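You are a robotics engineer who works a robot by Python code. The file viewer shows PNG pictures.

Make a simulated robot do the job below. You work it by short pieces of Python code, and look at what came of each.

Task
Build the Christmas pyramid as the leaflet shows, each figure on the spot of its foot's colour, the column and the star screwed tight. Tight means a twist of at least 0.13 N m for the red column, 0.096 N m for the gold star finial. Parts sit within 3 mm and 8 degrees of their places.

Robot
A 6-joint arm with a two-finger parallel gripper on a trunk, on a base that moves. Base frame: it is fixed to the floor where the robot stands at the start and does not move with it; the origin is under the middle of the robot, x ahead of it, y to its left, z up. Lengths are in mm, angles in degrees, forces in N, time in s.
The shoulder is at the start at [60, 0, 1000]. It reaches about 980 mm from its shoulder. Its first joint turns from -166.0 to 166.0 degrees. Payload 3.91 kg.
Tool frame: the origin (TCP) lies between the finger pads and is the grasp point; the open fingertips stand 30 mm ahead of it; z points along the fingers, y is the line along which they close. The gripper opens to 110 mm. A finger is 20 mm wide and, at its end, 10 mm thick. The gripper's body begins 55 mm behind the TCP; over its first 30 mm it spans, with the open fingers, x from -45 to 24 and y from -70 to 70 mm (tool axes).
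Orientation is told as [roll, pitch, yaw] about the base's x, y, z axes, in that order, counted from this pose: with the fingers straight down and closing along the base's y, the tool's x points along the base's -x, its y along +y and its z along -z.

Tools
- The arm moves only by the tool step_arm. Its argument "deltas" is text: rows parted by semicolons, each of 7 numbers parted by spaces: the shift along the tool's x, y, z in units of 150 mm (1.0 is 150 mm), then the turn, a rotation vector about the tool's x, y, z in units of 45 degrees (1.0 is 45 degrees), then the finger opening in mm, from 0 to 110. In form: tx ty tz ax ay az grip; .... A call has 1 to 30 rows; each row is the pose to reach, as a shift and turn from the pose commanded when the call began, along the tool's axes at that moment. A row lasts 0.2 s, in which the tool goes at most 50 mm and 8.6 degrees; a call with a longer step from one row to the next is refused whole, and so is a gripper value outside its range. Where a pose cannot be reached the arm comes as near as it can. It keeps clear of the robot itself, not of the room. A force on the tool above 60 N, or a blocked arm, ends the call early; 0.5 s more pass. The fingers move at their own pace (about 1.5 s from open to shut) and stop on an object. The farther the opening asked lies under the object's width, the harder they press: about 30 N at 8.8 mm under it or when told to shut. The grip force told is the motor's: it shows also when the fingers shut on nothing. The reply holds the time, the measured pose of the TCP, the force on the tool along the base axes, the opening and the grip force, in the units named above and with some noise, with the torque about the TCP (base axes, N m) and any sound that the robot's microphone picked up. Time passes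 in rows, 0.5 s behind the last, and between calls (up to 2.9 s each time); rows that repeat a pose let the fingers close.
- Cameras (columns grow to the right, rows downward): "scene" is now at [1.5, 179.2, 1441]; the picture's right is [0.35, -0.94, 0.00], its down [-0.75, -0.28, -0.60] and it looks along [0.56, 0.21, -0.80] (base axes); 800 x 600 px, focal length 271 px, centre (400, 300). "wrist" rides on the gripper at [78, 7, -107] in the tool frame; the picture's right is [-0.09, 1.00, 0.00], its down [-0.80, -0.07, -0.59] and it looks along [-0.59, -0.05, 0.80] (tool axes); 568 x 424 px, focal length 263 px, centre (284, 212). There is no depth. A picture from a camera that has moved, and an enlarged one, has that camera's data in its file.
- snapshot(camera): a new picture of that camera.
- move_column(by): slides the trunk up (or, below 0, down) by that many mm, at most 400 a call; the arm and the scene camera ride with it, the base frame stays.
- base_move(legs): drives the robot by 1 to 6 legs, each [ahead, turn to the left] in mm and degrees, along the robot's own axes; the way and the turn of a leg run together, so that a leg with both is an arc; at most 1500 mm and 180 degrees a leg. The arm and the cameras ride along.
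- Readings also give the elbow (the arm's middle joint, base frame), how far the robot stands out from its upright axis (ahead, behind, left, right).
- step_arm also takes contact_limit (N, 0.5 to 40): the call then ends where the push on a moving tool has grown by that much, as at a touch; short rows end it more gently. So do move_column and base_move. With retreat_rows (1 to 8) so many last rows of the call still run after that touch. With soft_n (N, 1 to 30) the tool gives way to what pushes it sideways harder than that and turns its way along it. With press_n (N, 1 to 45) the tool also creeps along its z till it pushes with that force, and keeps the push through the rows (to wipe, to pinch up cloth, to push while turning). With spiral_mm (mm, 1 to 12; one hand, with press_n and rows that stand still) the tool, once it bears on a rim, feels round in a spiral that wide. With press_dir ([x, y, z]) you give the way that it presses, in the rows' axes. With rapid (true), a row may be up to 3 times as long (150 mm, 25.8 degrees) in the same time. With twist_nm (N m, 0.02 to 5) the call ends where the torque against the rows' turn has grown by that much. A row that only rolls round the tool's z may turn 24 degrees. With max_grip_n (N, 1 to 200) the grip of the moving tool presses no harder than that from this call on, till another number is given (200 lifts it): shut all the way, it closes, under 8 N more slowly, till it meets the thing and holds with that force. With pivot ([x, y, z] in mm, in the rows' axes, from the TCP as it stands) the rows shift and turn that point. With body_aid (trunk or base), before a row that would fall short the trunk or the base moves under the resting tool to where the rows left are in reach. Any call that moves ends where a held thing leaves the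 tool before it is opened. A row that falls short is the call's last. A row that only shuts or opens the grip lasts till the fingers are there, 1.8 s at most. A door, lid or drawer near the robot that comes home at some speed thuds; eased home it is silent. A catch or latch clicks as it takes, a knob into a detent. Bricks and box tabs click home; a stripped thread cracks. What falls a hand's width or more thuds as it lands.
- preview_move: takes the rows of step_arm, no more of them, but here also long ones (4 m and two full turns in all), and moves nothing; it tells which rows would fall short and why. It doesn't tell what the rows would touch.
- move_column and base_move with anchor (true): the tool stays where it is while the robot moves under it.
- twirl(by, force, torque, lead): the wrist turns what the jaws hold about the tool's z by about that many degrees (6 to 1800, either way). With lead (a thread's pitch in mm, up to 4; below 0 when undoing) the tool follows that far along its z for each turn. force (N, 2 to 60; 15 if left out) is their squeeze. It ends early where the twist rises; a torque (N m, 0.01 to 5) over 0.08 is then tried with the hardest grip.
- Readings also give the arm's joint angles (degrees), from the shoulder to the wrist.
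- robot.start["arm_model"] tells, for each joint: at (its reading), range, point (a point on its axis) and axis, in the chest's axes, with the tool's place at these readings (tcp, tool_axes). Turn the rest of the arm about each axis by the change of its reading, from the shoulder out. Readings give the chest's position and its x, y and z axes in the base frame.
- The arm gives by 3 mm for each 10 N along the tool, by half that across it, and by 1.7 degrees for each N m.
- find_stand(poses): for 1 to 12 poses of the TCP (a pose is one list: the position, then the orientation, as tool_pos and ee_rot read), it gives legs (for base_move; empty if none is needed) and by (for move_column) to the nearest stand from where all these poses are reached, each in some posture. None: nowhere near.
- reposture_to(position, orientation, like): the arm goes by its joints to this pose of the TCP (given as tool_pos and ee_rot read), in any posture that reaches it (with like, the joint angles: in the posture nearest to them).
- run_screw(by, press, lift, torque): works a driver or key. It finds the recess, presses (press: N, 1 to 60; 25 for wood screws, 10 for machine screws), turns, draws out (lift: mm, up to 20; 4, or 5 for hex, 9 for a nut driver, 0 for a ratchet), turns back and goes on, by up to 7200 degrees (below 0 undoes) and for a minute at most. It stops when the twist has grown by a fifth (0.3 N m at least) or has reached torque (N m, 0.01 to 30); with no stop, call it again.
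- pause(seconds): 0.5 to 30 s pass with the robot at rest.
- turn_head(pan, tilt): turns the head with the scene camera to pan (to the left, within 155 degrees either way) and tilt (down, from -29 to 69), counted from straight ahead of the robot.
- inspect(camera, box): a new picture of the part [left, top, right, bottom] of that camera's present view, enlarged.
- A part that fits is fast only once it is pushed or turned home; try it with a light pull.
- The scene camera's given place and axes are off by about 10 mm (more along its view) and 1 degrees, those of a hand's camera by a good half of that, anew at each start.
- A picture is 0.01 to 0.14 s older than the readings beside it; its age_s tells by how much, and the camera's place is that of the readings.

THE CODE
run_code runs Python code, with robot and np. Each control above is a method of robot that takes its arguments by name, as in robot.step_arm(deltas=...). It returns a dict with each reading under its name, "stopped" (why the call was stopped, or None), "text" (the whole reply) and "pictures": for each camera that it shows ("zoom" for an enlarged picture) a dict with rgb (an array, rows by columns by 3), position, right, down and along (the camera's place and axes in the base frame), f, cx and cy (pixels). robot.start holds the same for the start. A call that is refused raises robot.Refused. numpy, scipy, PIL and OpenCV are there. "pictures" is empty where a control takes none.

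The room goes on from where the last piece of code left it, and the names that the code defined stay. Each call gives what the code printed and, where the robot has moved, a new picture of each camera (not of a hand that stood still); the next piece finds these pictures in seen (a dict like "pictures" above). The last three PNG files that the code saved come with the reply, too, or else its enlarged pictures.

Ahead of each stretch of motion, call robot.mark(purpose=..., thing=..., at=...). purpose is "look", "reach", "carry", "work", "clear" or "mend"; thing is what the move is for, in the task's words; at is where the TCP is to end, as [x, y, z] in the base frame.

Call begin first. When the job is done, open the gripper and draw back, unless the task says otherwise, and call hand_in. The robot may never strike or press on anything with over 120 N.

Request:
begin()

```text
The code runs in /workdir/runs/start0.
time_s: 0.0
tool_pos: [402.6, -149.3, 1129.0]
ee_rot: [-0.1, 0.0, 0.0]
contact_force: [0.6, 0.3, -0.5]
torque: [-0.02, 0.02, -0.04]
gripper_width: 110.1
grip_force: 0.0
joint angles: [23.4, -4.3, 0.0, 110.7, 0.0, 73.6, -23.3]
elbow: [70.3, -2.6, 1400.4]
trunk travel left (down, up): [-425.0, 185.0]
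robot x, y, heading: [-0.5, -2.7, 0.2]
stands out: [454.0, 260.0, 268.0, 263.0]
chest position: [-0.4, -0.7, 999.7]
chest axes: [[1.0, 0.0, 0.0], [0.0, 1.0, 0.0], [0.0, 0.0, 1.0]]
head pan, tilt: [20.5, 53.0]
at 0 s; pictures: scene, wrist
```

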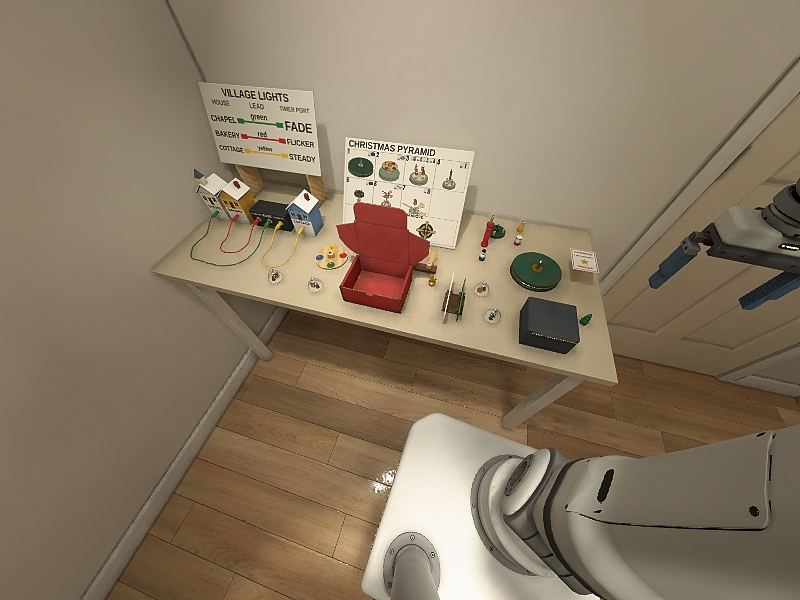

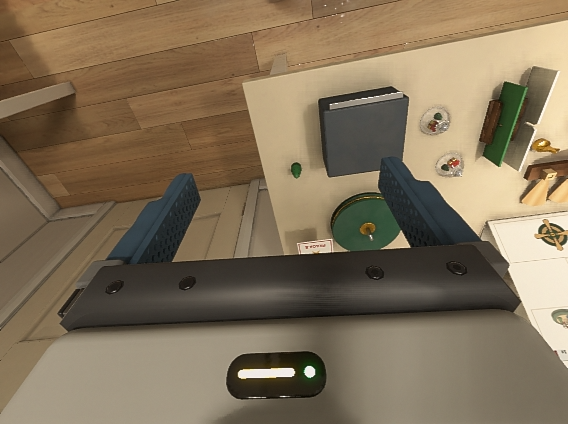

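```python
import pickle
print(robot.start.keys())
print(robot.start['arm_model'])
for k,p in robot.start['pictures'].items():
    print(k,{a:b for a,b in p.items() if a!='rgb'})
r=robot.inspect(camera='scene',box=[340,130,480,255])
print(r['text'])
r=robot.inspect(camera='scene',box=[420,200,610,360])
r=robot.inspect(camera='scene',box=[255,190,445,330])
```

```text
dict_keys(['stopped', 'text', 'time_s', 'tool_pos', 'ee_rot', 'contact_force', 'torque', 'gripper_width', 'grip_force', 'joint angles', 'elbow', 'trunk travel left (down, up)', 'robot x, y, heading', 'stands out', 'chest position', 'chest axes', 'head pan, tilt', 'pictures', 'arm_model'])
{'at': [23.37, -4.26, 0.0, 110.66, -0.04, 73.56, -23.31], 'range': [[-164.0, 164.0], [-84.0, 118.0], [0.0, 0.0], [2.0, 147.0], [-164.0, 164.0], [-115.0, 115.0], [-172.0, 172.0]], 'point': [[60.0, 0.0, -159.8], [60.0, 0.0, 0.2], [51.8, 3.5, 119.8], [67.3, -3.2, 401.9], [181.3, -52.5, 404.7], [402.9, -148.2, 333.7], [402.9, -148.3, 263.7]], 'axis': [[0.0, 0.0, -1.0], [0.3967, 0.918, 0.0], [0.0, 0.0, 0.0], [0.3967, 0.918, 0.0], [0.8806, -0.3805, -0.2823], [0.3965, 0.918, -0.0007], [0.0004, -0.0009, -1.0]], 'slides': [False, False, False, False, False, False, False], 'tcp': [403.0, -148.4, 128.7], 'tool_axes': [[-1.0, 0.0008, -0.0004], [0.0008, 1.0, -0.0009], [0.0004, -0.0009, -1.0]]}
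scene {'position': array([   1.5,  179.2, 1441. ]), 'right': array([ 0.3506, -0.9365,  0.    ]), 'down': array([-0.7479, -0.28  , -0.6018]), 'along': array([ 0.5636,  0.211 , -0.7986]), 'f': 271.4, 'cx': 400.0, 'cy': 300.0, 'age_s': 0.127}
wrist {'position': array([ 325.9, -141.3, 1234.8]), 'right': array([ 9.150e-02,  9.959e-01, -4.000e-04]), 'down': array([ 0.7995, -0.0733,  0.5962]), 'along': array([ 0.5937, -0.0549, -0.8028]), 'f': 262.7, 'cx': 284.0, 'cy': 212.0, 'age_s': 0.124}
4.80 times; it has an f, cx and cy of its own
at 0 s; pictures: 002_zoom.png, 003_zoom.png, 004_zoom.png
```

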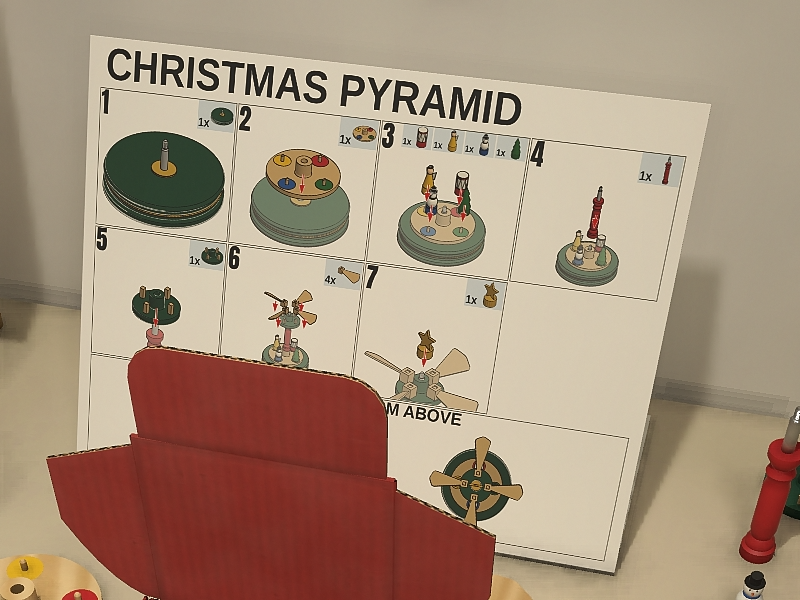

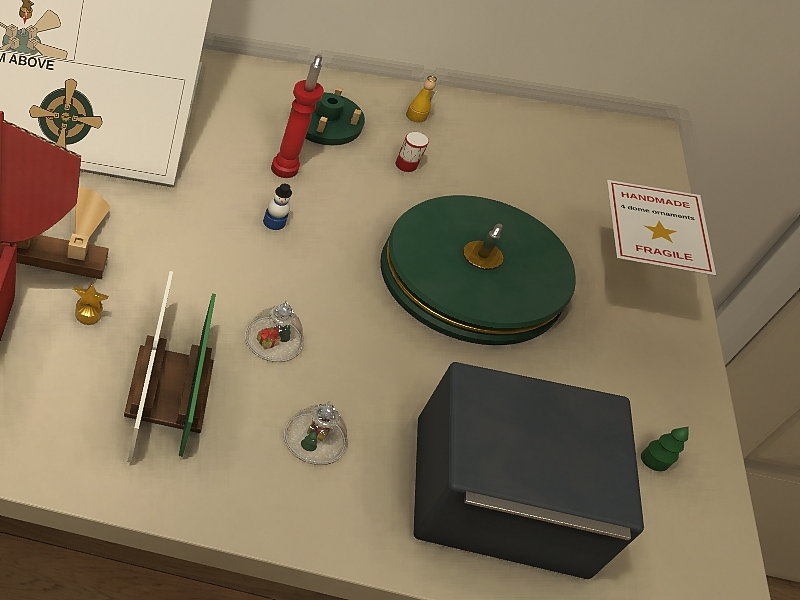

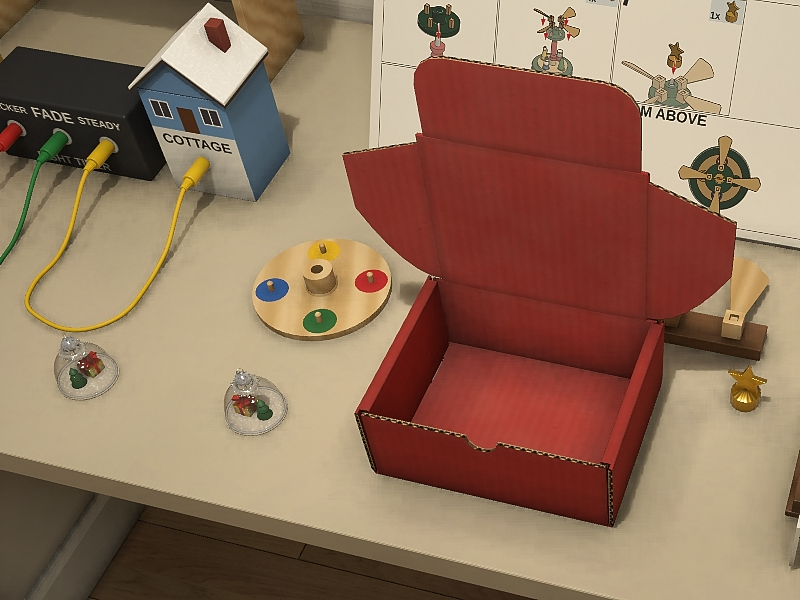

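```python
r=robot.inspect(camera='scene',box=[352,140,416,188])
r=robot.inspect(camera='scene',box=[404,145,468,193])
r=robot.inspect(camera='scene',box=[350,175,430,235])
```

```text
at 0 s; pictures: 005_zoom.png, 006_zoom.png, 007_zoom.png
```

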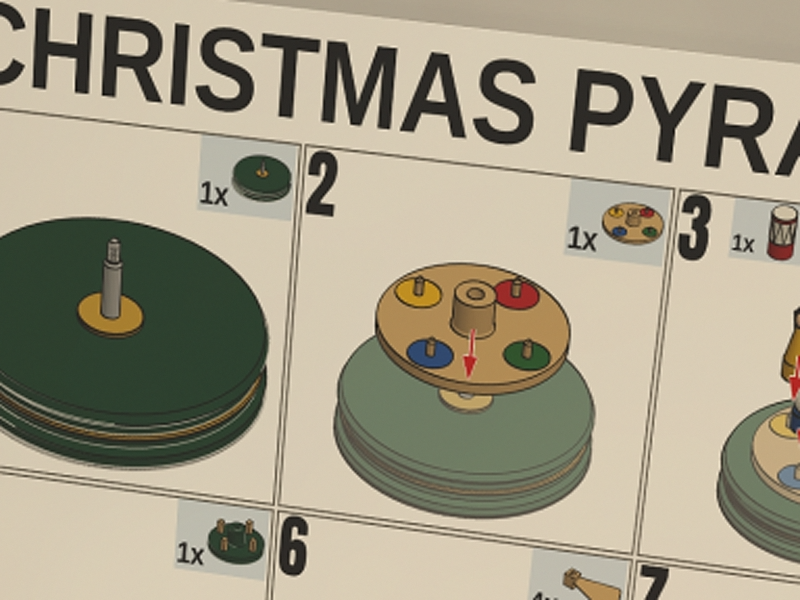

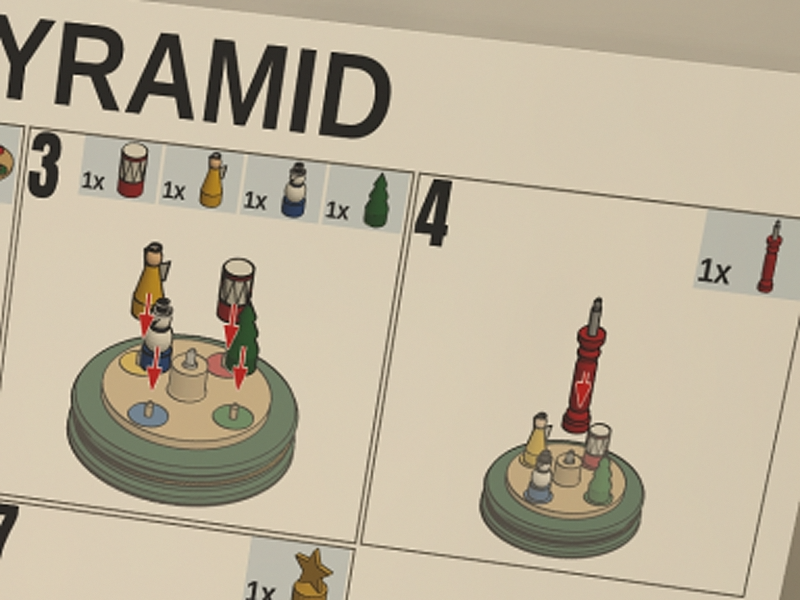

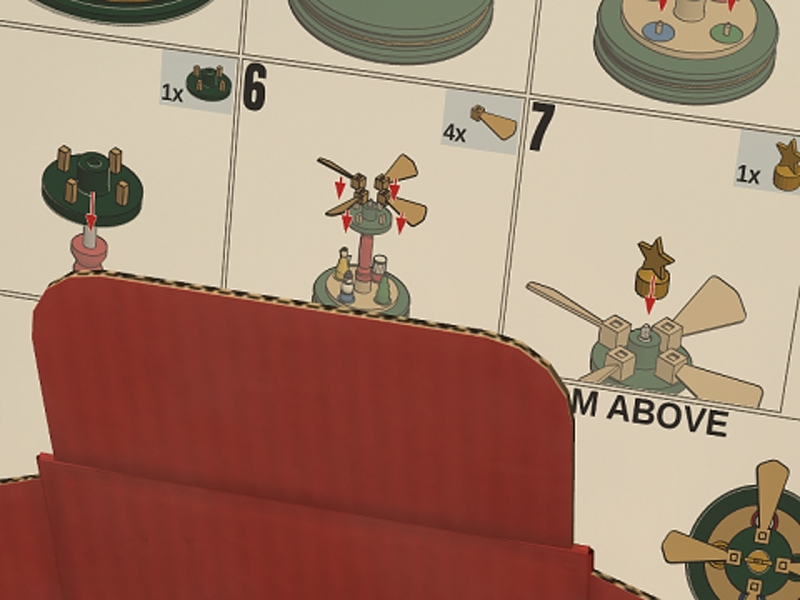

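```python
r=robot.inspect(camera='scene',box=[400,235,464,293])
r=robot.inspect(camera='scene',box=[468,207,540,267])
r=robot.inspect(camera='wrist',box=[468,110,568,250])
```

```text
at 0 s; pictures: 008_zoom.png, 009_zoom.png, 010_zoom.png
```

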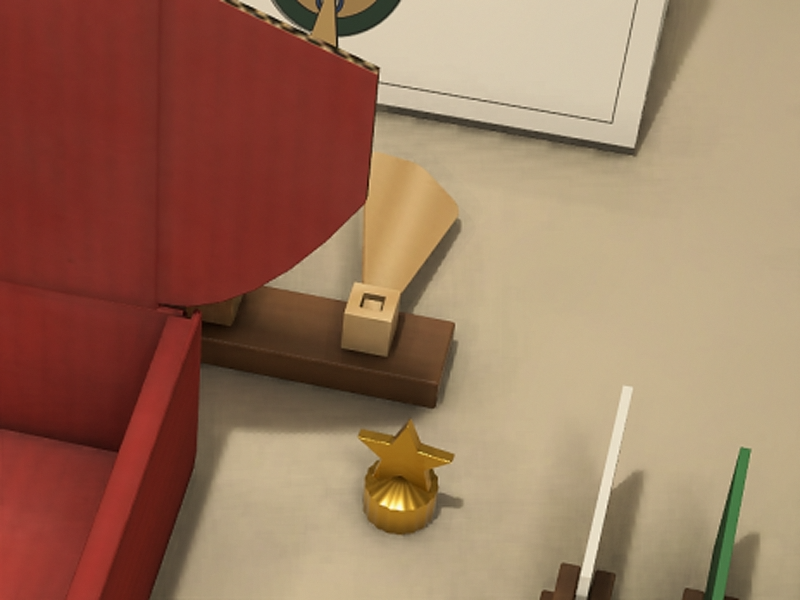

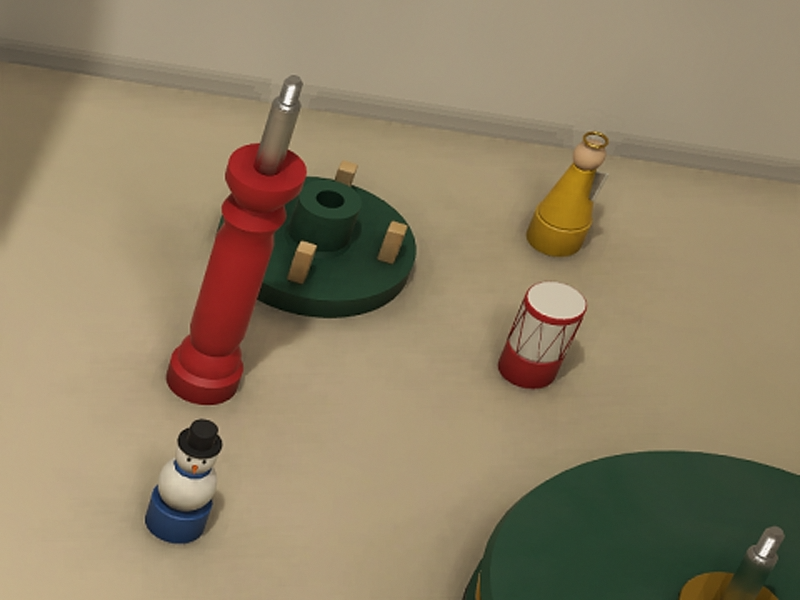

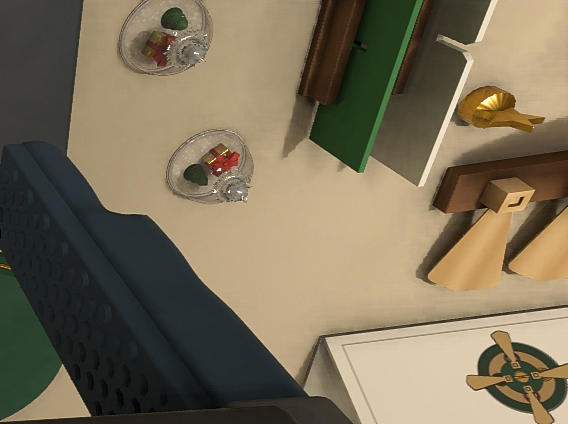

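```python
import cv2
from PIL import Image, ImageDraw
from scipy.spatial.transform import Rotation as Rot
from scipy.optimize import least_squares
np.set_printoptions(precision=2,suppress=True,linewidth=160)
def ray(p,u,v):
    d=np.array(p['along'])+np.array(p['right'])*(u-p['cx'])/p['f']+np.array(p['down'])*(v-p['cy'])/p['f']
    return np.array(p['position'],float),d/np.linalg.norm(d)
def onz(p,u,v,z):
    o,d=ray(p,u,v); return o+d*(z-o[2])/d[2]
def proj(p,X):
    X=np.asarray(X,float)-np.array(p['position'])
    w=X@np.array(p['along'])
    return np.stack([p['cx']+p['f']*(X@np.array(p['right']))/w,p['cy']+p['f']*(X@np.array(p['down']))/w],-1)
def tri(obs):
    A=np.zeros((3,3));b=np.zeros(3);rs=[]
    for p,u,v in obs:
        o,d=ray(p,u,v);M=np.eye(3)-np.outer(d,d);A+=M;b+=M@o;rs.append((o,M))
    X=np.linalg.solve(A,b)
    return X,[round(float(np.linalg.norm(M@(X-o))),2) for o,M in rs]
Z={}
def zoom(name,cam,box):
    r=robot.inspect(camera=cam,box=[int(round(b)) for b in box]); Z[name]=r['pictures']['zoom']; return Z[name]
def save(img,name):
    Image.fromarray(np.asarray(img).astype(np.uint8)).save(name)
S0=robot.start['pictures']['scene'];W0=robot.start['pictures']['wrist']
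z=zoom('s_base','scene',[495,240,605,335])
z=zoom('w_base','wrist',[280,140,420,260])
z=zoom('w_star','wrist',[508,120,568,210])
print({a:b for a,b in z.items() if a!='rgb'},z['rgb'].shape)
```

```text
{'position': array([ 325.9, -141.3, 1234.8]), 'right': array([ 0.09,  1.  , -0.  ]), 'down': array([ 0.8 , -0.07,  0.6 ]), 'along': array([ 0.59, -0.05, -0.8 ]), 'f': 1237.6, 'cx': -770.0, 'cy': 433.4, 'age_s': 0.124} (424, 568, 3)
at 0 s; pictures: 011_zoom.png, 012_zoom.png, 013_zoom.png
```

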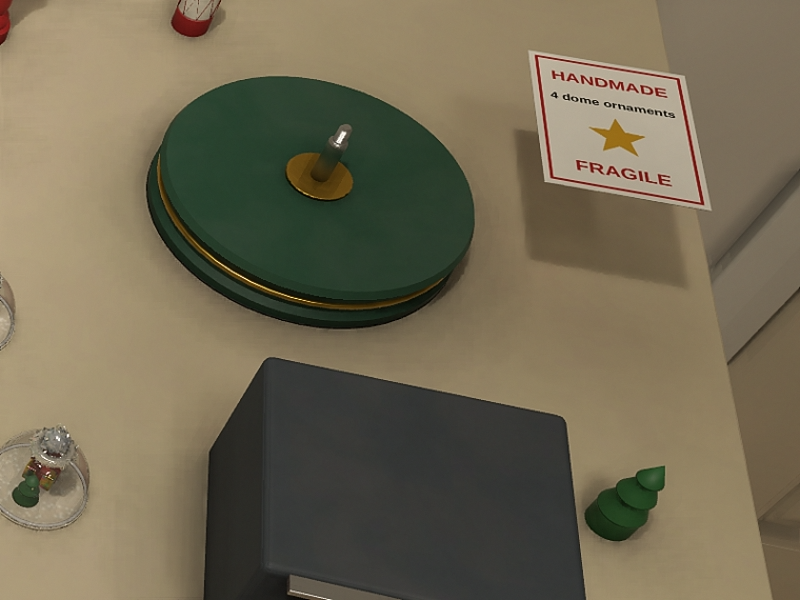

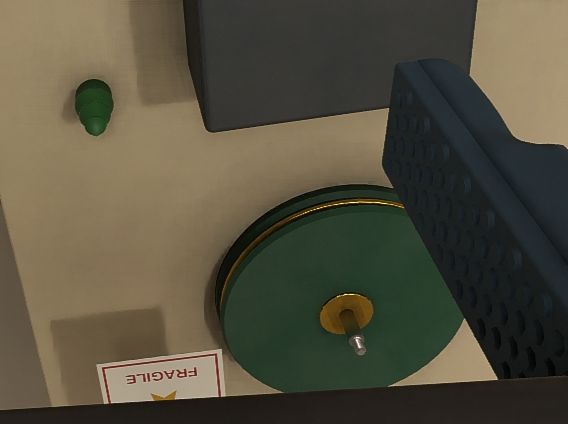

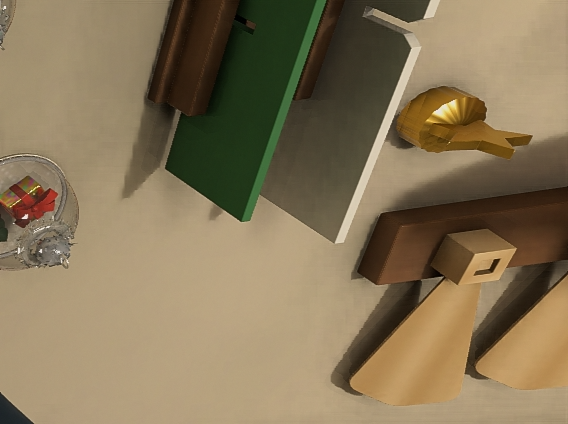

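```python
print('pin top',tri([(Z['s_base'],346,128),(Z['w_base'],361,350)]))
print('washer',tri([(Z['s_base'],319.5,176),(Z['w_base'],346.5,313)]))
print('tree tip',tri([(Z['s_base'],664,467),(Z['w_base'],96,134)]))
print('card corner',tri([(Z['s_base'],711,209),(Z['w_base'],97,364)]))
print('card corner',tri([(Z['s_base'],545,181),(Z['w_base'],222,349)]))
print('box corner',tri([(Z['s_base'],566,417),(Z['w_base'],208,131)]))
z=zoom('s_star','scene',[400,235,464,293])
print('blade hole',tri([(Z['s_star'],372,301),(Z['w_star'],487,266)]))
print('rack corner',tri([(Z['s_star'],455,322),(Z['w_star'],379,284)]))
print('rack corner',tri([(Z['s_star'],437,381),(Z['w_star'],382,213)]))
print('white corner',tri([(Z['s_star'],627,387),(Z['w_star'],340,243)]))
print('table corner',tri([(S0,617,381),(W0,243,83)]))
```

```text
pin top (array([673.56,  -8.34, 876.88]), [4.92, 4.92])
washer (array([672.65,  -8.52, 846.97]), [4.32, 4.32])
tree tip (array([ 529.92, -139.65,  872.98]), [0.76, 0.76])
card corner (array([ 644.2 , -146.19,  904.73]), [4.7, 4.7])
card corner (array([646.61, -84.39, 897.04]), [4.37, 4.37])
box corner (array([521.49, -92.89, 894.23]), [1.4, 1.4])
blade hole (array([593.09, 303.1 , 830.52]), [2.29, 2.29])
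rack corner (array([605.74, 279.3 , 817.95]), [2.25, 2.25])
rack corner (array([582.61, 277.4 , 810.33]), [5.83, 5.83])
white corner (array([562.56, 220.96, 855.07]), [1.91, 1.91])
table corner (array([ 393.09, -208.32,  827.47]), [3.16, 3.16])
at 0 s; pictures: 014_zoom.png
```

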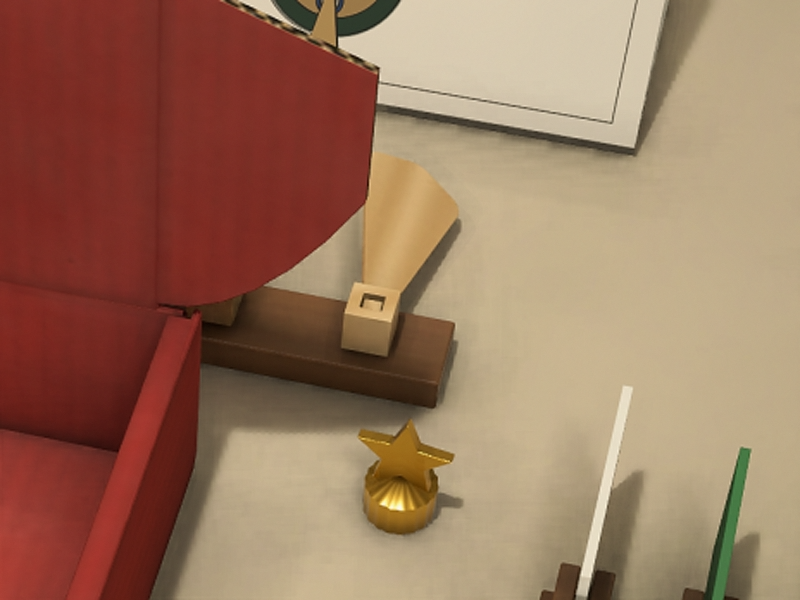

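```python
zt=810
for n,(u,v) in dict(tFL=(153,270),tFR=(617,381),tBR=(591,231),disc=(331.5,258),star=(432,283),snow=(482,258),col=(484,246),hub=(498,233),drum=(517,243),angel=(520,230),tree=(584,322),base=(534,273),boxFL=(344,301),boxFR=(401,314),dome1=(316,286),dome2=(275,277),dome3=(481,290),dome4=(492,316),leafR=(455,249),cott=(315,237)).items():
    print(n,onz(S0,u,v,zt))
z=zoom('s_disc','scene',[305,235,360,280])
z=zoom('s_box','scene',[325,190,445,320])
print(robot.start['text'])
```

```text
tFL [ 283.52 1122.37  810.  ]
tFR [ 401.89 -221.61  810.  ]
tBR [ 979.36 -189.16  810.  ]
disc [529.98 618.1  810.  ]
star [542.01 277.15 810.  ]
snow [703.88 153.6  810.  ]
col [764.54 157.69 810.  ]
hub [850.71 122.86 810.  ]
drum [819.87  53.49 810.  ]
angel [895.48  50.86 810.  ]
tree [ 553.04 -153.37  810.  ]
base [694.32 -11.73 810.  ]
boxFL [386.41 496.9  810.  ]
boxFR [401.8  326.07 810.  ]
dome1 [407.34 602.82 810.  ]
dome2 [394.4  741.38 810.  ]
dome3 [566.97 131.91 810.  ]
dome4 [484.43  86.17 810.  ]
leafR [715.05 247.16 810.  ]
cott [602.33 724.39 810.  ]
time_s: 0.0
tool_pos: [402.6, -149.3, 1129.0]
ee_rot: [-0.1, 0.0, 0.0]
contact_force: [0.6, 0.3, -0.5]
torque: [-0.02, 0.02, -0.04]
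gripper_width: 110.1
grip_force: 0.0
joint angles: [23.4, -4.3, 0.0, 110.7, 0.0, 73.6, -23.3]
elbow: [70.3, -2.6, 1400.4]
trunk travel left (down, up): [-425.0, 185.0]
robot x, y, heading: [-0.5, -2.7, 0.2]
stands out: [454.0, 260.0, 268.0, 263.0]
chest position: [-0.4, -0.7, 999.7]
chest axes: [[1.0, 0.0, 0.0], [0.0, 1.0, 0.0], [0.0, 0.0, 1.0]]
head pan, tilt: [20.5, 53.0]
at 0 s; pictures: 015_zoom.png, 016_zoom.png
```

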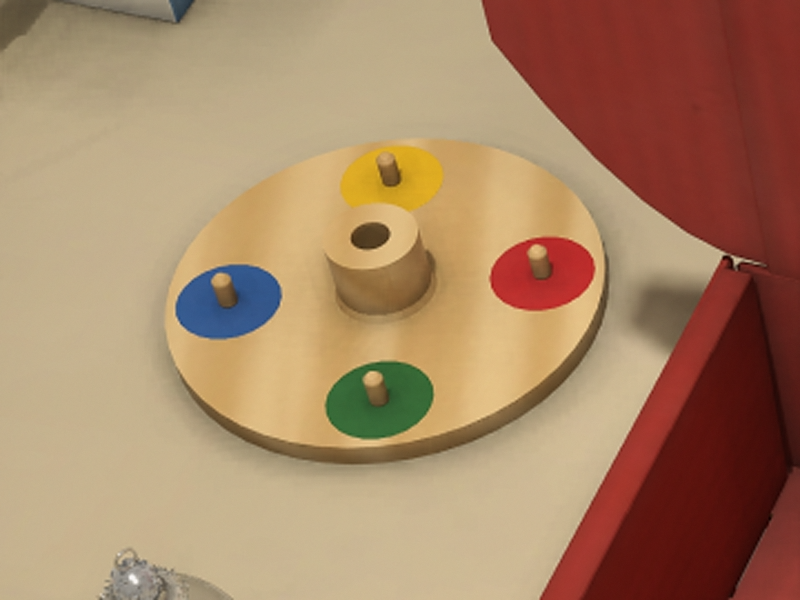

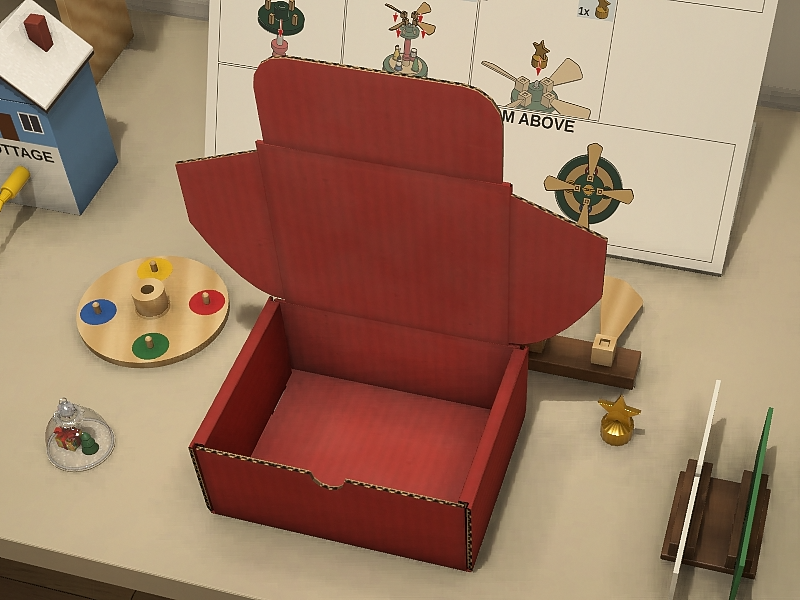

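```python
p=Z['s_box']
def above(p,u,v,xy):
    o,d=ray(p,u,v); t=((np.array(xy[:2])-o[:2])@d[:2])/(d[:2]@d[:2]); return o+t*d
bl=onz(p,212,512,zt); br=onz(p,472,570,zt)
print(bl,br,above(p,192,446,bl),above(p,470,504,br))
h=above(p,470,504,br)[2]
hl=onz(p,275,297,h);hr=onz(p,526,346,h);print('hinge',hl,hr)
# lid: find lean where top edge length equals hinge length
for zz in range(960,1080,15):
    a=onz(p,257,142,zz);b=onz(p,511,184,zz);print(zz,a,b,np.linalg.norm(a-b), onz(p,275,57,zz+40),onz(p,480,88,zz+40))
print('leg foot',onz(S0,513,427,0),onz(S0,267,359,0))
z=zoom('s_leg','scene',[380,360,640,560])
st=robot.find_stand(poses=[[530,618,860,0,0,0],[690,-10,900,0,0,0],[540,-150,850,0,0,0],[890,50,850,0,0,0],[690,-10,1100,0,0,0],[600,450,860,0,0,180]])
print(st)
```

```text
[386.9 496.3 810. ] [402.99 327.69 810.  ] [386.22 497.13 875.19] [402.55 328.86 876.42]
hinge [515.64 505.73 876.42] [530.96 339.49 876.42]
960 [559.5  527.81 960.  ] [576.41 367.78 960.  ] 160.92307571879485 [ 591.27  525.45 1000.  ] [ 605.28  398.44 1000.  ]
975 [542.1  516.94 975.  ] [558.48 361.9  975.  ] 155.90468458411303 [ 571.21  513.67 1015.  ] [ 584.74  390.98 1015.  ]
990 [524.69 506.07 990.  ] [540.55 356.02 990.  ] 150.88629344943132 [ 551.15  501.9  1030.  ] [ 564.2   383.52 1030.  ]
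1005 [ 507.29  495.2  1005.  ] [ 522.62  350.14 1005.  ] 145.8679023147496 [ 531.09  490.12 1045.  ] [ 543.67  376.07 1045.  ]
1020 [ 489.89  484.32 1020.  ] [ 504.7   344.26 1020.  ] 140.84951118006788 [ 511.03  478.34 1060.  ] [ 523.13  368.61 1060.  ]
1035 [ 472.49  473.45 1035.  ] [ 486.77  338.37 1035.  ] 135.83112004538606 [ 490.97  466.56 1075.  ] [ 502.59  361.15 1075.  ]
1050 [ 455.09  462.58 1050.  ] [ 468.84  332.49 1050.  ] 130.81272891070435 [ 470.91  454.79 1090.  ] [ 482.06  353.7  1090.  ]
1065 [ 437.69  451.71 1065.  ] [ 450.91  326.61 1065.  ] 125.79433777602259 [ 450.85  443.01 1105.  ] [ 461.52  346.24 1105.  ]
leg foot [ 481.21 -234.27    0.  ] [ 356.86 1123.5    -0.  ]
{'stopped': None, 'text': 'legs: [[0.0, 26.6], [167.7, 0.0], [0.0, -26.6]]\nby: 0.0', 'legs': [[0.0, 26.6], [167.7, 0.0], [0.0, -26.6]], 'by': 0.0, 'pictures': {}}
at 0 s; pictures: scene, wrist, 017_zoom.png
```

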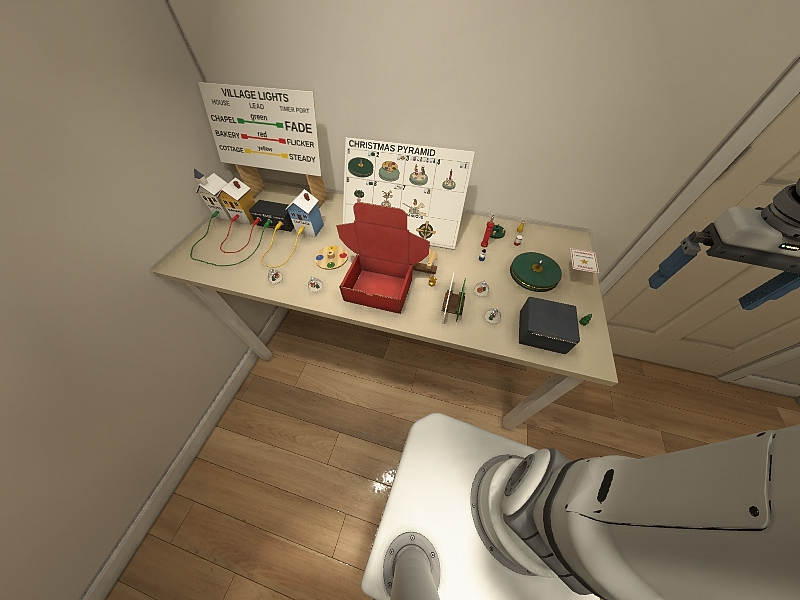

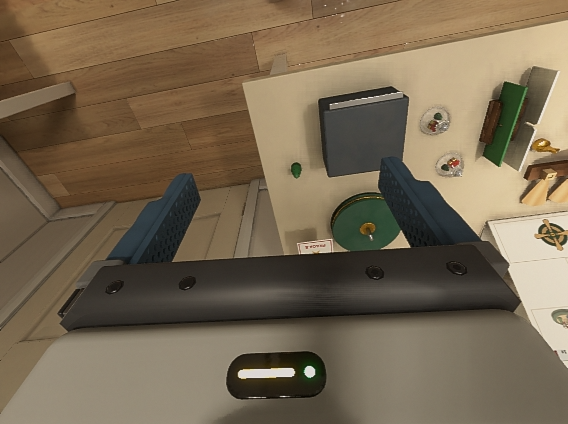

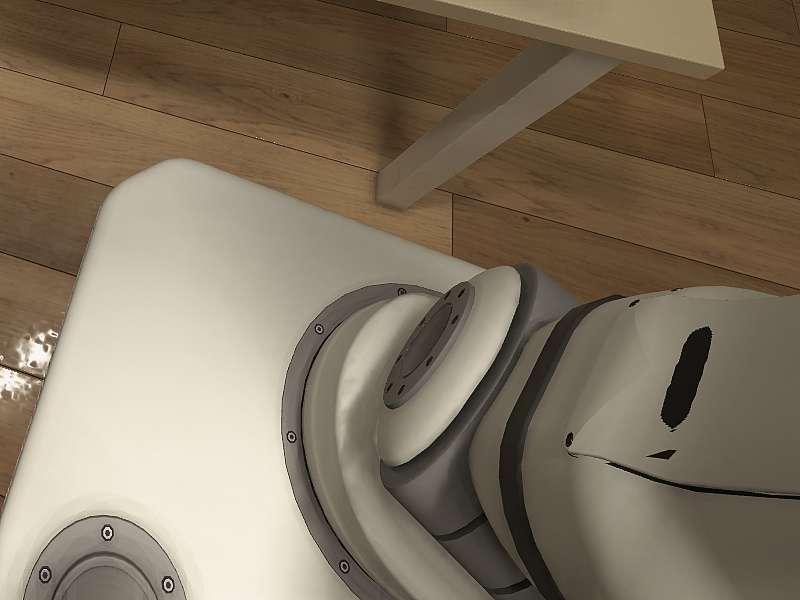

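```python
p=Z['s_leg']
for zz in (650,700,750,780,800,830):
    print(zz,'front edge',onz(p,195,160,zz),onz(p,470,265,zz),'left',onz(p,100,205,zz),onz(S0,362,585,zz),'ring',onz(p,281,420,zz),onz(p,400,283,zz),'mast',onz(S0,411,563,zz))
p=Z['s_star']
for zz in (830,840):print(onz(p,372,301,zz))
print(onz(p,436,407,810),onz(p,637,153,810))
for poses in ([[890,50,850,0,0,0]],[[850,120,860,0,0,0]],[[690,-10,1100,0,0,0]],[[530,618,860,0,0,0]],[[600,470,860,0,0,185]]):
    print(poses,robot.find_stand(poses=poses)['text'])
```

```text
650 front edge [231.34 141.73 650.  ] [ 230.93 -102.95  650.  ] left [164.22 211.38 650.  ] [-148.27  205.79  650.  ] ring [ 67.26  27.58 650.  ] [195.89 -48.12 650.  ] mast [-82.62 122.93 650.  ]
700 front edge [216.81 144.1  700.  ] [216.43 -85.11 700.  ] left [153.93 209.35 700.  ] [-138.8   204.11  700.  ] ring [ 63.1   37.17 700.  ] [183.6  -33.75 700.  ] mast [-77.3  126.49 700.  ]
750 front edge [202.28 146.47 750.  ] [201.93 -67.28 750.  ] left [143.65 207.32 750.  ] [-129.34  202.43  750.  ] ring [ 58.94  46.75 750.  ] [171.31 -19.38 750.  ] mast [-71.98 130.05 750.  ]
780 front edge [193.57 147.89 780.  ] [193.22 -56.58 780.  ] left [137.48 206.09 780.  ] [-123.66  201.42  780.  ] ring [ 56.45  52.5  780.  ] [163.94 -10.76 780.  ] mast [-68.79 132.18 780.  ]
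800 front edge [187.76 148.84 800.  ] [187.42 -49.44 800.  ] left [133.36 205.28 800.  ] [-119.87  200.75  800.  ] ring [ 54.79  56.34 800.  ] [159.03  -5.01 800.  ] mast [-66.67 133.6  800.  ]
830 front edge [179.04 150.26 830.  ] [178.72 -38.74 830.  ] left [127.19 204.06 830.  ] [-114.19  199.74  830.  ] ring [ 52.29  62.09 830.  ] [151.65   3.61 830.  ] mast [-63.48 135.74 830.  ]
[596.7  304.09 830.  ]
[586.96 302.05 840.  ]
[580.13 277.07 810.  ] [711.15 246.52 810.  ]
[[890, 50, 850, 0, 0, 0]] legs: [[0.0, 33.7], [270.4, 0.0], [0.0, -18.7]]
by: 100.0
[[850, 120, 860, 0, 0, 0]] legs: [[0.0, 26.6], [167.7, 0.0], [0.0, -26.6]]
by: 0.0
[[690, -10, 1100, 0, 0, 0]] legs: [[75.0, 0.0]]
by: 100.0
[[530, 618, 860, 0, 0, 0]] legs: [[0.0, 63.4], [167.7, 0.0], [0.0, -63.4]]
by: 0.0
[[600, 470, 860, 0, 0, 185]] legs: [[0.0, 45.0], [106.1, 0.0], [0.0, -45.0]]
by: 0.0
at 0 s; pictures: scene, wrist
```

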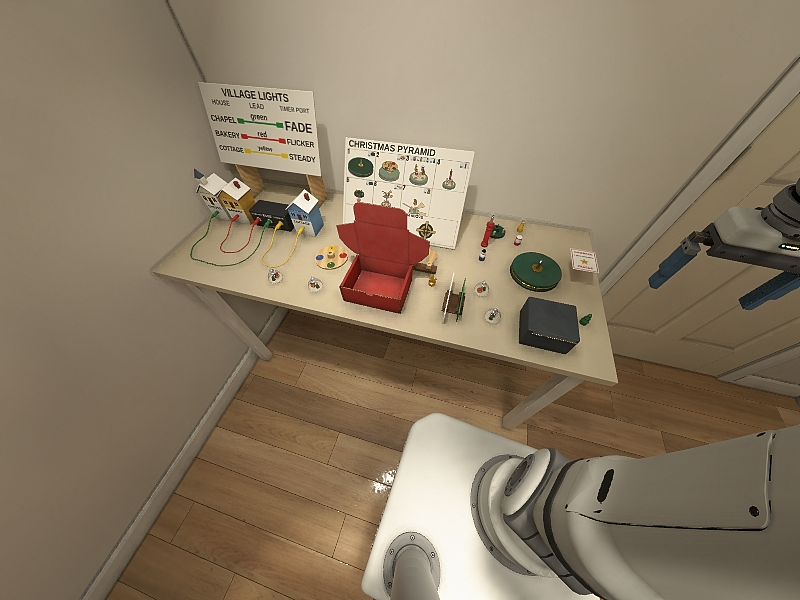

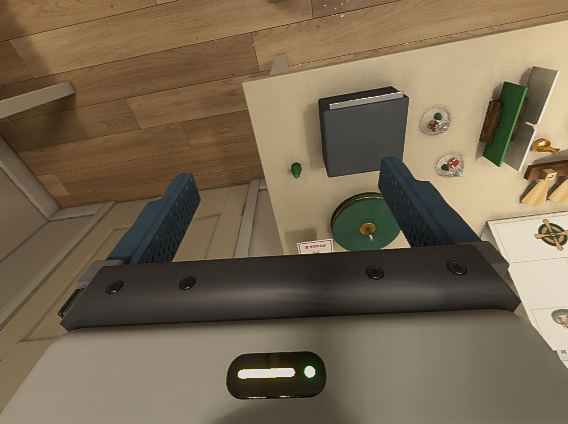

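```python
import time
def mosaic(cam,box,s=6):
    W,H=(800,600) if cam=='scene' else (568,424)
    th=int(H/s); tw=int(th*W/H)
    l,t,r_,b=box
    out=np.zeros((int((b-t)*s),int((r_-l)*s),3),np.uint8)
    base=None
    ys=list(range(t,b,th-2)); xs=list(range(l,r_,tw-2))
    for y in ys:
        for x in xs:
            x0=min(x,W-tw);y0=min(y,H-th)
            z=robot.inspect(camera=cam,box=[x0,y0,x0+tw,y0+th])['pictures']['zoom']
            f0=271.4 if cam=='scene' else 262.7
            if base is None:
                base={k:z[k] for k in ('position','right','down','along')}
                base.update(f=f0*s,cx=(W/2-l)*s,cy=(H/2-t)*s)
            k=base['f']/z['f']
            M=np.array([[k,0,base['cx']-k*z['cx']+0.5*k-0.5],[0,k,base['cy']-k*z['cy']+0.5*k-0.5]])
            w=cv2.warpAffine(z['rgb'],M,(out.shape[1],out.shape[0]),flags=cv2.INTER_CUBIC)
            m=cv2.warpAffine(np.ones(z['rgb'].shape[:2],np.uint8),M,(out.shape[1],out.shape[0]),flags=cv2.INTER_NEAREST)
            m=cv2.erode(m,np.ones((5,5),np.uint8))
            out[m>0]=w[m>0]
    base['rgb']=out
    return base
t0=time.time()
M={}
M['s0']=mosaic('scene',[250,130,630,392],6)
M['w0']=mosaic('wrist',[235,50,568,262],4)
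print(time.time()-t0)
r=robot.inspect(camera='scene',box=[620,170,800,330])
save(r['pictures']['zoom']['rgb'],'g.png')
save(M['w0']['rgb'],'w0.png')
p=Z['s_box']
# lid plane
n=np.cross(hr-hl,[0,0,1.]);n/=np.linalg.norm(n)
def onplane(p,u,v,P,n):
    o,d=ray(p,u,v);return o+d*((P-o)@n)/(d@n)
for uv in [(176,162),(190,220),(606,238),(603,297),(275,57),(480,88),(257,142),(511,184)]: print(uv,onplane(p,*uv,hl,n))
print(onz(Z['s_disc'],386,293,816),onz(Z['s_disc'],165,315,816),onz(Z['s_disc'],607,270,816))
```

```text
20.677685976028442
(176, 162) [511.09 555.14 972.51]
(190, 220) [511.14 554.58 928.95]
(606, 238) [534.85 297.34 973.33]
(603, 297) [535.04 295.22 929.13]
(275, 57) [ 517.8   482.31 1054.94]
(480, 88) [ 528.11  370.42 1056.36]
(257, 142) [516.11 500.7  997.4 ]
(511, 184) [529.77 352.48 999.02]
[529.13 616.48 816.  ] [503.44 663.29 816.  ] [555.4  569.34 816.  ]
at 0 s; pictures: g.png, w0.png
```

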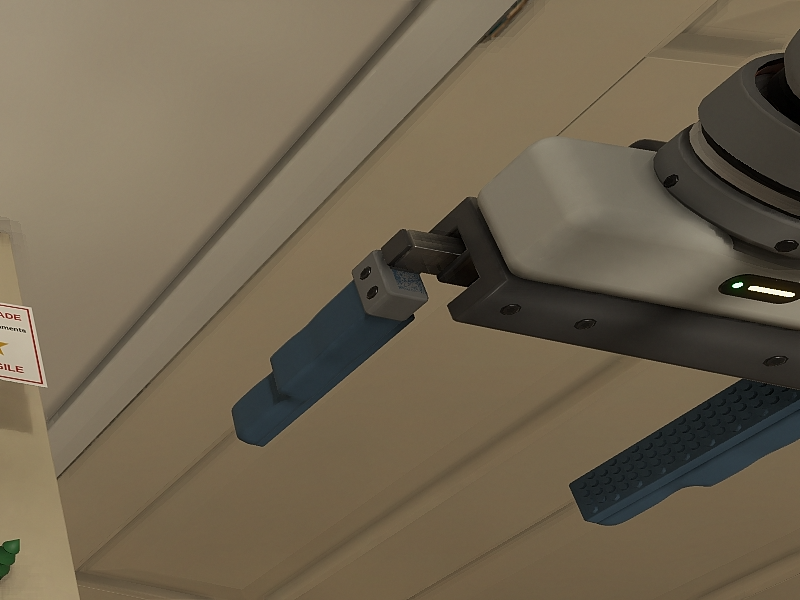

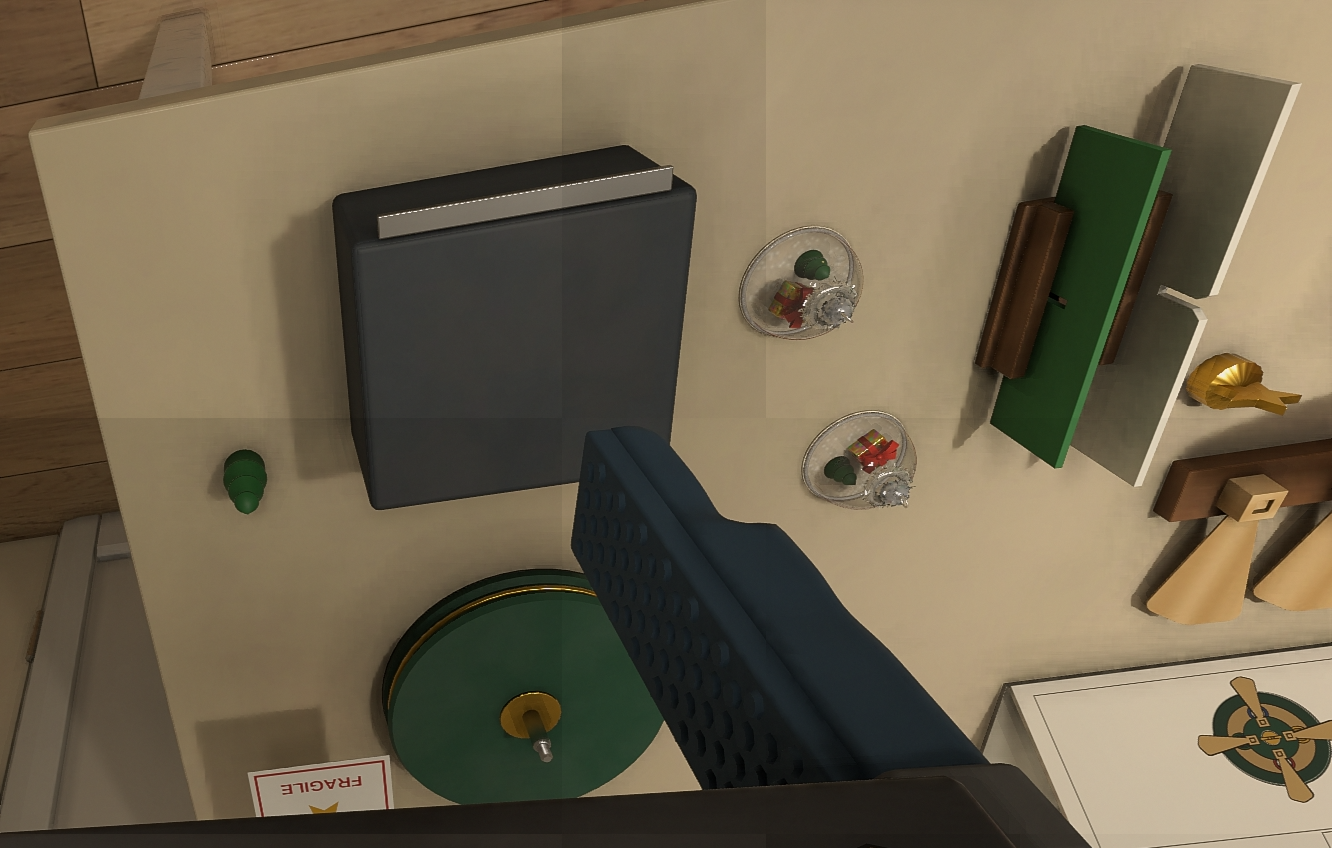

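```python
R0=np.diag([-1.,1,-1])
def Rof(e): return Rot.from_euler('xyz',e,degrees=True).as_matrix()@R0
def eof(R): return Rot.from_matrix(R@R0).as_euler('xyz',degrees=True)
LOG=[]
def show(r,full=False):
    global last
    last=r; LOG.append({k:v for k,v in r.items() if k!='pictures'})
    if full: print(r['text'])
    else: print('t',r.get('time_s'),'pos',r['tool_pos'],'rot',r['ee_rot'],'F',r['contact_force'],'T',r['torque'],'w',r['gripper_width'],'gf',r['grip_force'],'stopped',r['stopped'])
    return r
robot.mark(purpose='reach',thing='disc with the coloured spots',at=[560,-108,1249])
show(robot.base_move(legs=[[145,5]]),True)
show(robot.move_column(by=120),True)
```

```text
time_s: 1.9
tool_pos: [561.1, -110.0, 1129.1]
ee_rot: [-0.1, 0.0, 4.9]
contact_force: [-0.6, 0.1, 0.6]
torque: [-0.02, -0.02, -0.02]
gripper_width: 110.1
grip_force: 0.1
joint angles: [23.3, -4.3, 0.0, 110.7, 0.0, 73.6, -23.3]
elbow: [216.7, 2.9, 1401.0]
trunk travel left (down, up): [-425.0, 185.0]
robot x, y, heading: [145.7, 1.9, 4.8]
stands out: [454.0, 260.0, 268.0, 263.0]
chest position: [146.7, 2.8, 999.8]
chest axes: [[0.9963, 0.0859, 0.0002], [-0.0859, 0.9963, 0.0], [-0.0002, 0.0, 1.0]]
head pan, tilt: [20.5, 53.0]
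time_s: 4.0
tool_pos: [559.8, -109.5, 1247.5]
ee_rot: [-0.1, 0.0, 4.9]
contact_force: [-0.1, -0.5, -0.1]
torque: [0.02, -0.01, -0.02]
gripper_width: 110.1
grip_force: 0.0
joint angles: [23.3, -4.3, 0.0, 110.6, 0.0, 73.6, -23.2]
elbow: [213.4, 4.4, 1521.6]
trunk travel left (down, up): [-545.0, 65.0]
robot x, y, heading: [145.6, 1.9, 4.8]
stands out: [454.0, 260.0, 268.0, 263.0]
chest position: [146.6, 3.1, 1119.7]
chest axes: [[0.9963, 0.086, 0.0], [-0.086, 0.9963, -0.0001], [0.0, 0.0001, 1.0]]
head pan, tilt: [20.5, 53.0]
at 4 s; pictures: scene, wrist
```

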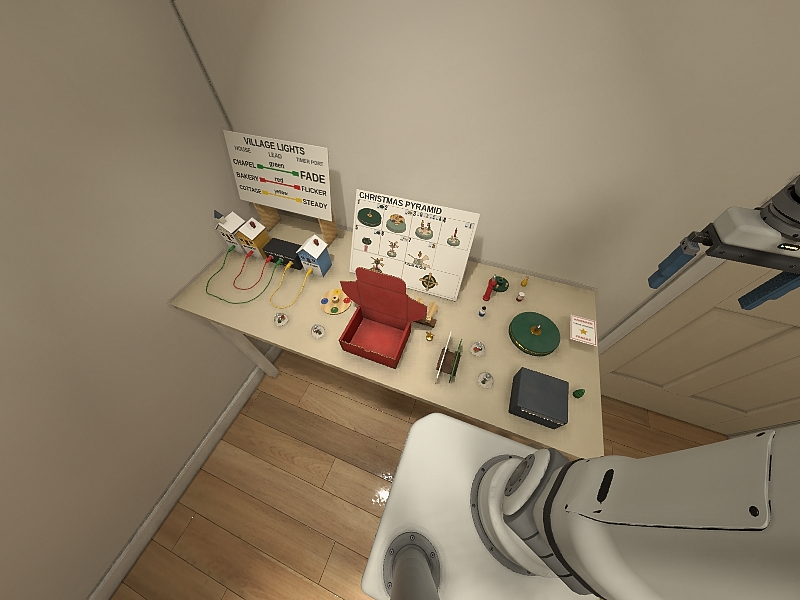

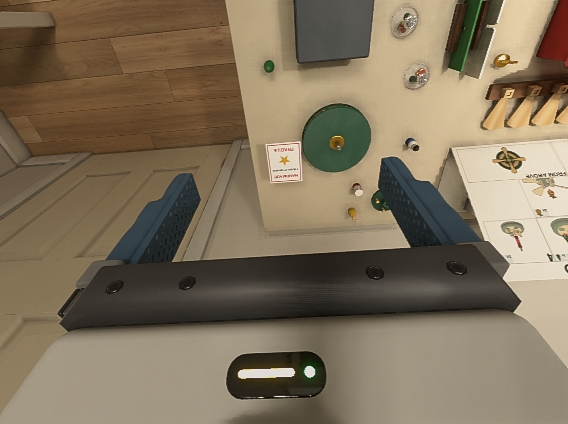

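```python
M['s1']=mosaic('scene',[290,180,620,440],6)
M['w1']=mosaic('wrist',[240,0,568,280],4)
for i in range(4):
    r=robot.snapshot(camera='wrist'); p=r['pictures']['wrist']; print(list(r.keys()),p['position'],np.round(p['along'],4).tolist(),p['age_s'])
save(M['w1']['rgb'],'w1.png')
save(M['s1']['rgb'][:800,300:1200],'s1a.png')
```

```text
['stopped', 'text', 'taken', 'pictures'] [ 483.8 -109.3 1353.7] [0.595, -0.0032, -0.8038] 0.124
['stopped', 'text', 'taken', 'pictures'] [ 483.8 -109.3 1353.7] [0.595, -0.0032, -0.8038] 0.124
['stopped', 'text', 'taken', 'pictures'] [ 483.8 -109.3 1353.7] [0.595, -0.0032, -0.8038] 0.124
['stopped', 'text', 'taken', 'pictures'] [ 483.8 -109.3 1353.7] [0.595, -0.0032, -0.8038] 0.124
at 4 s; pictures: w1.png, s1a.png
```

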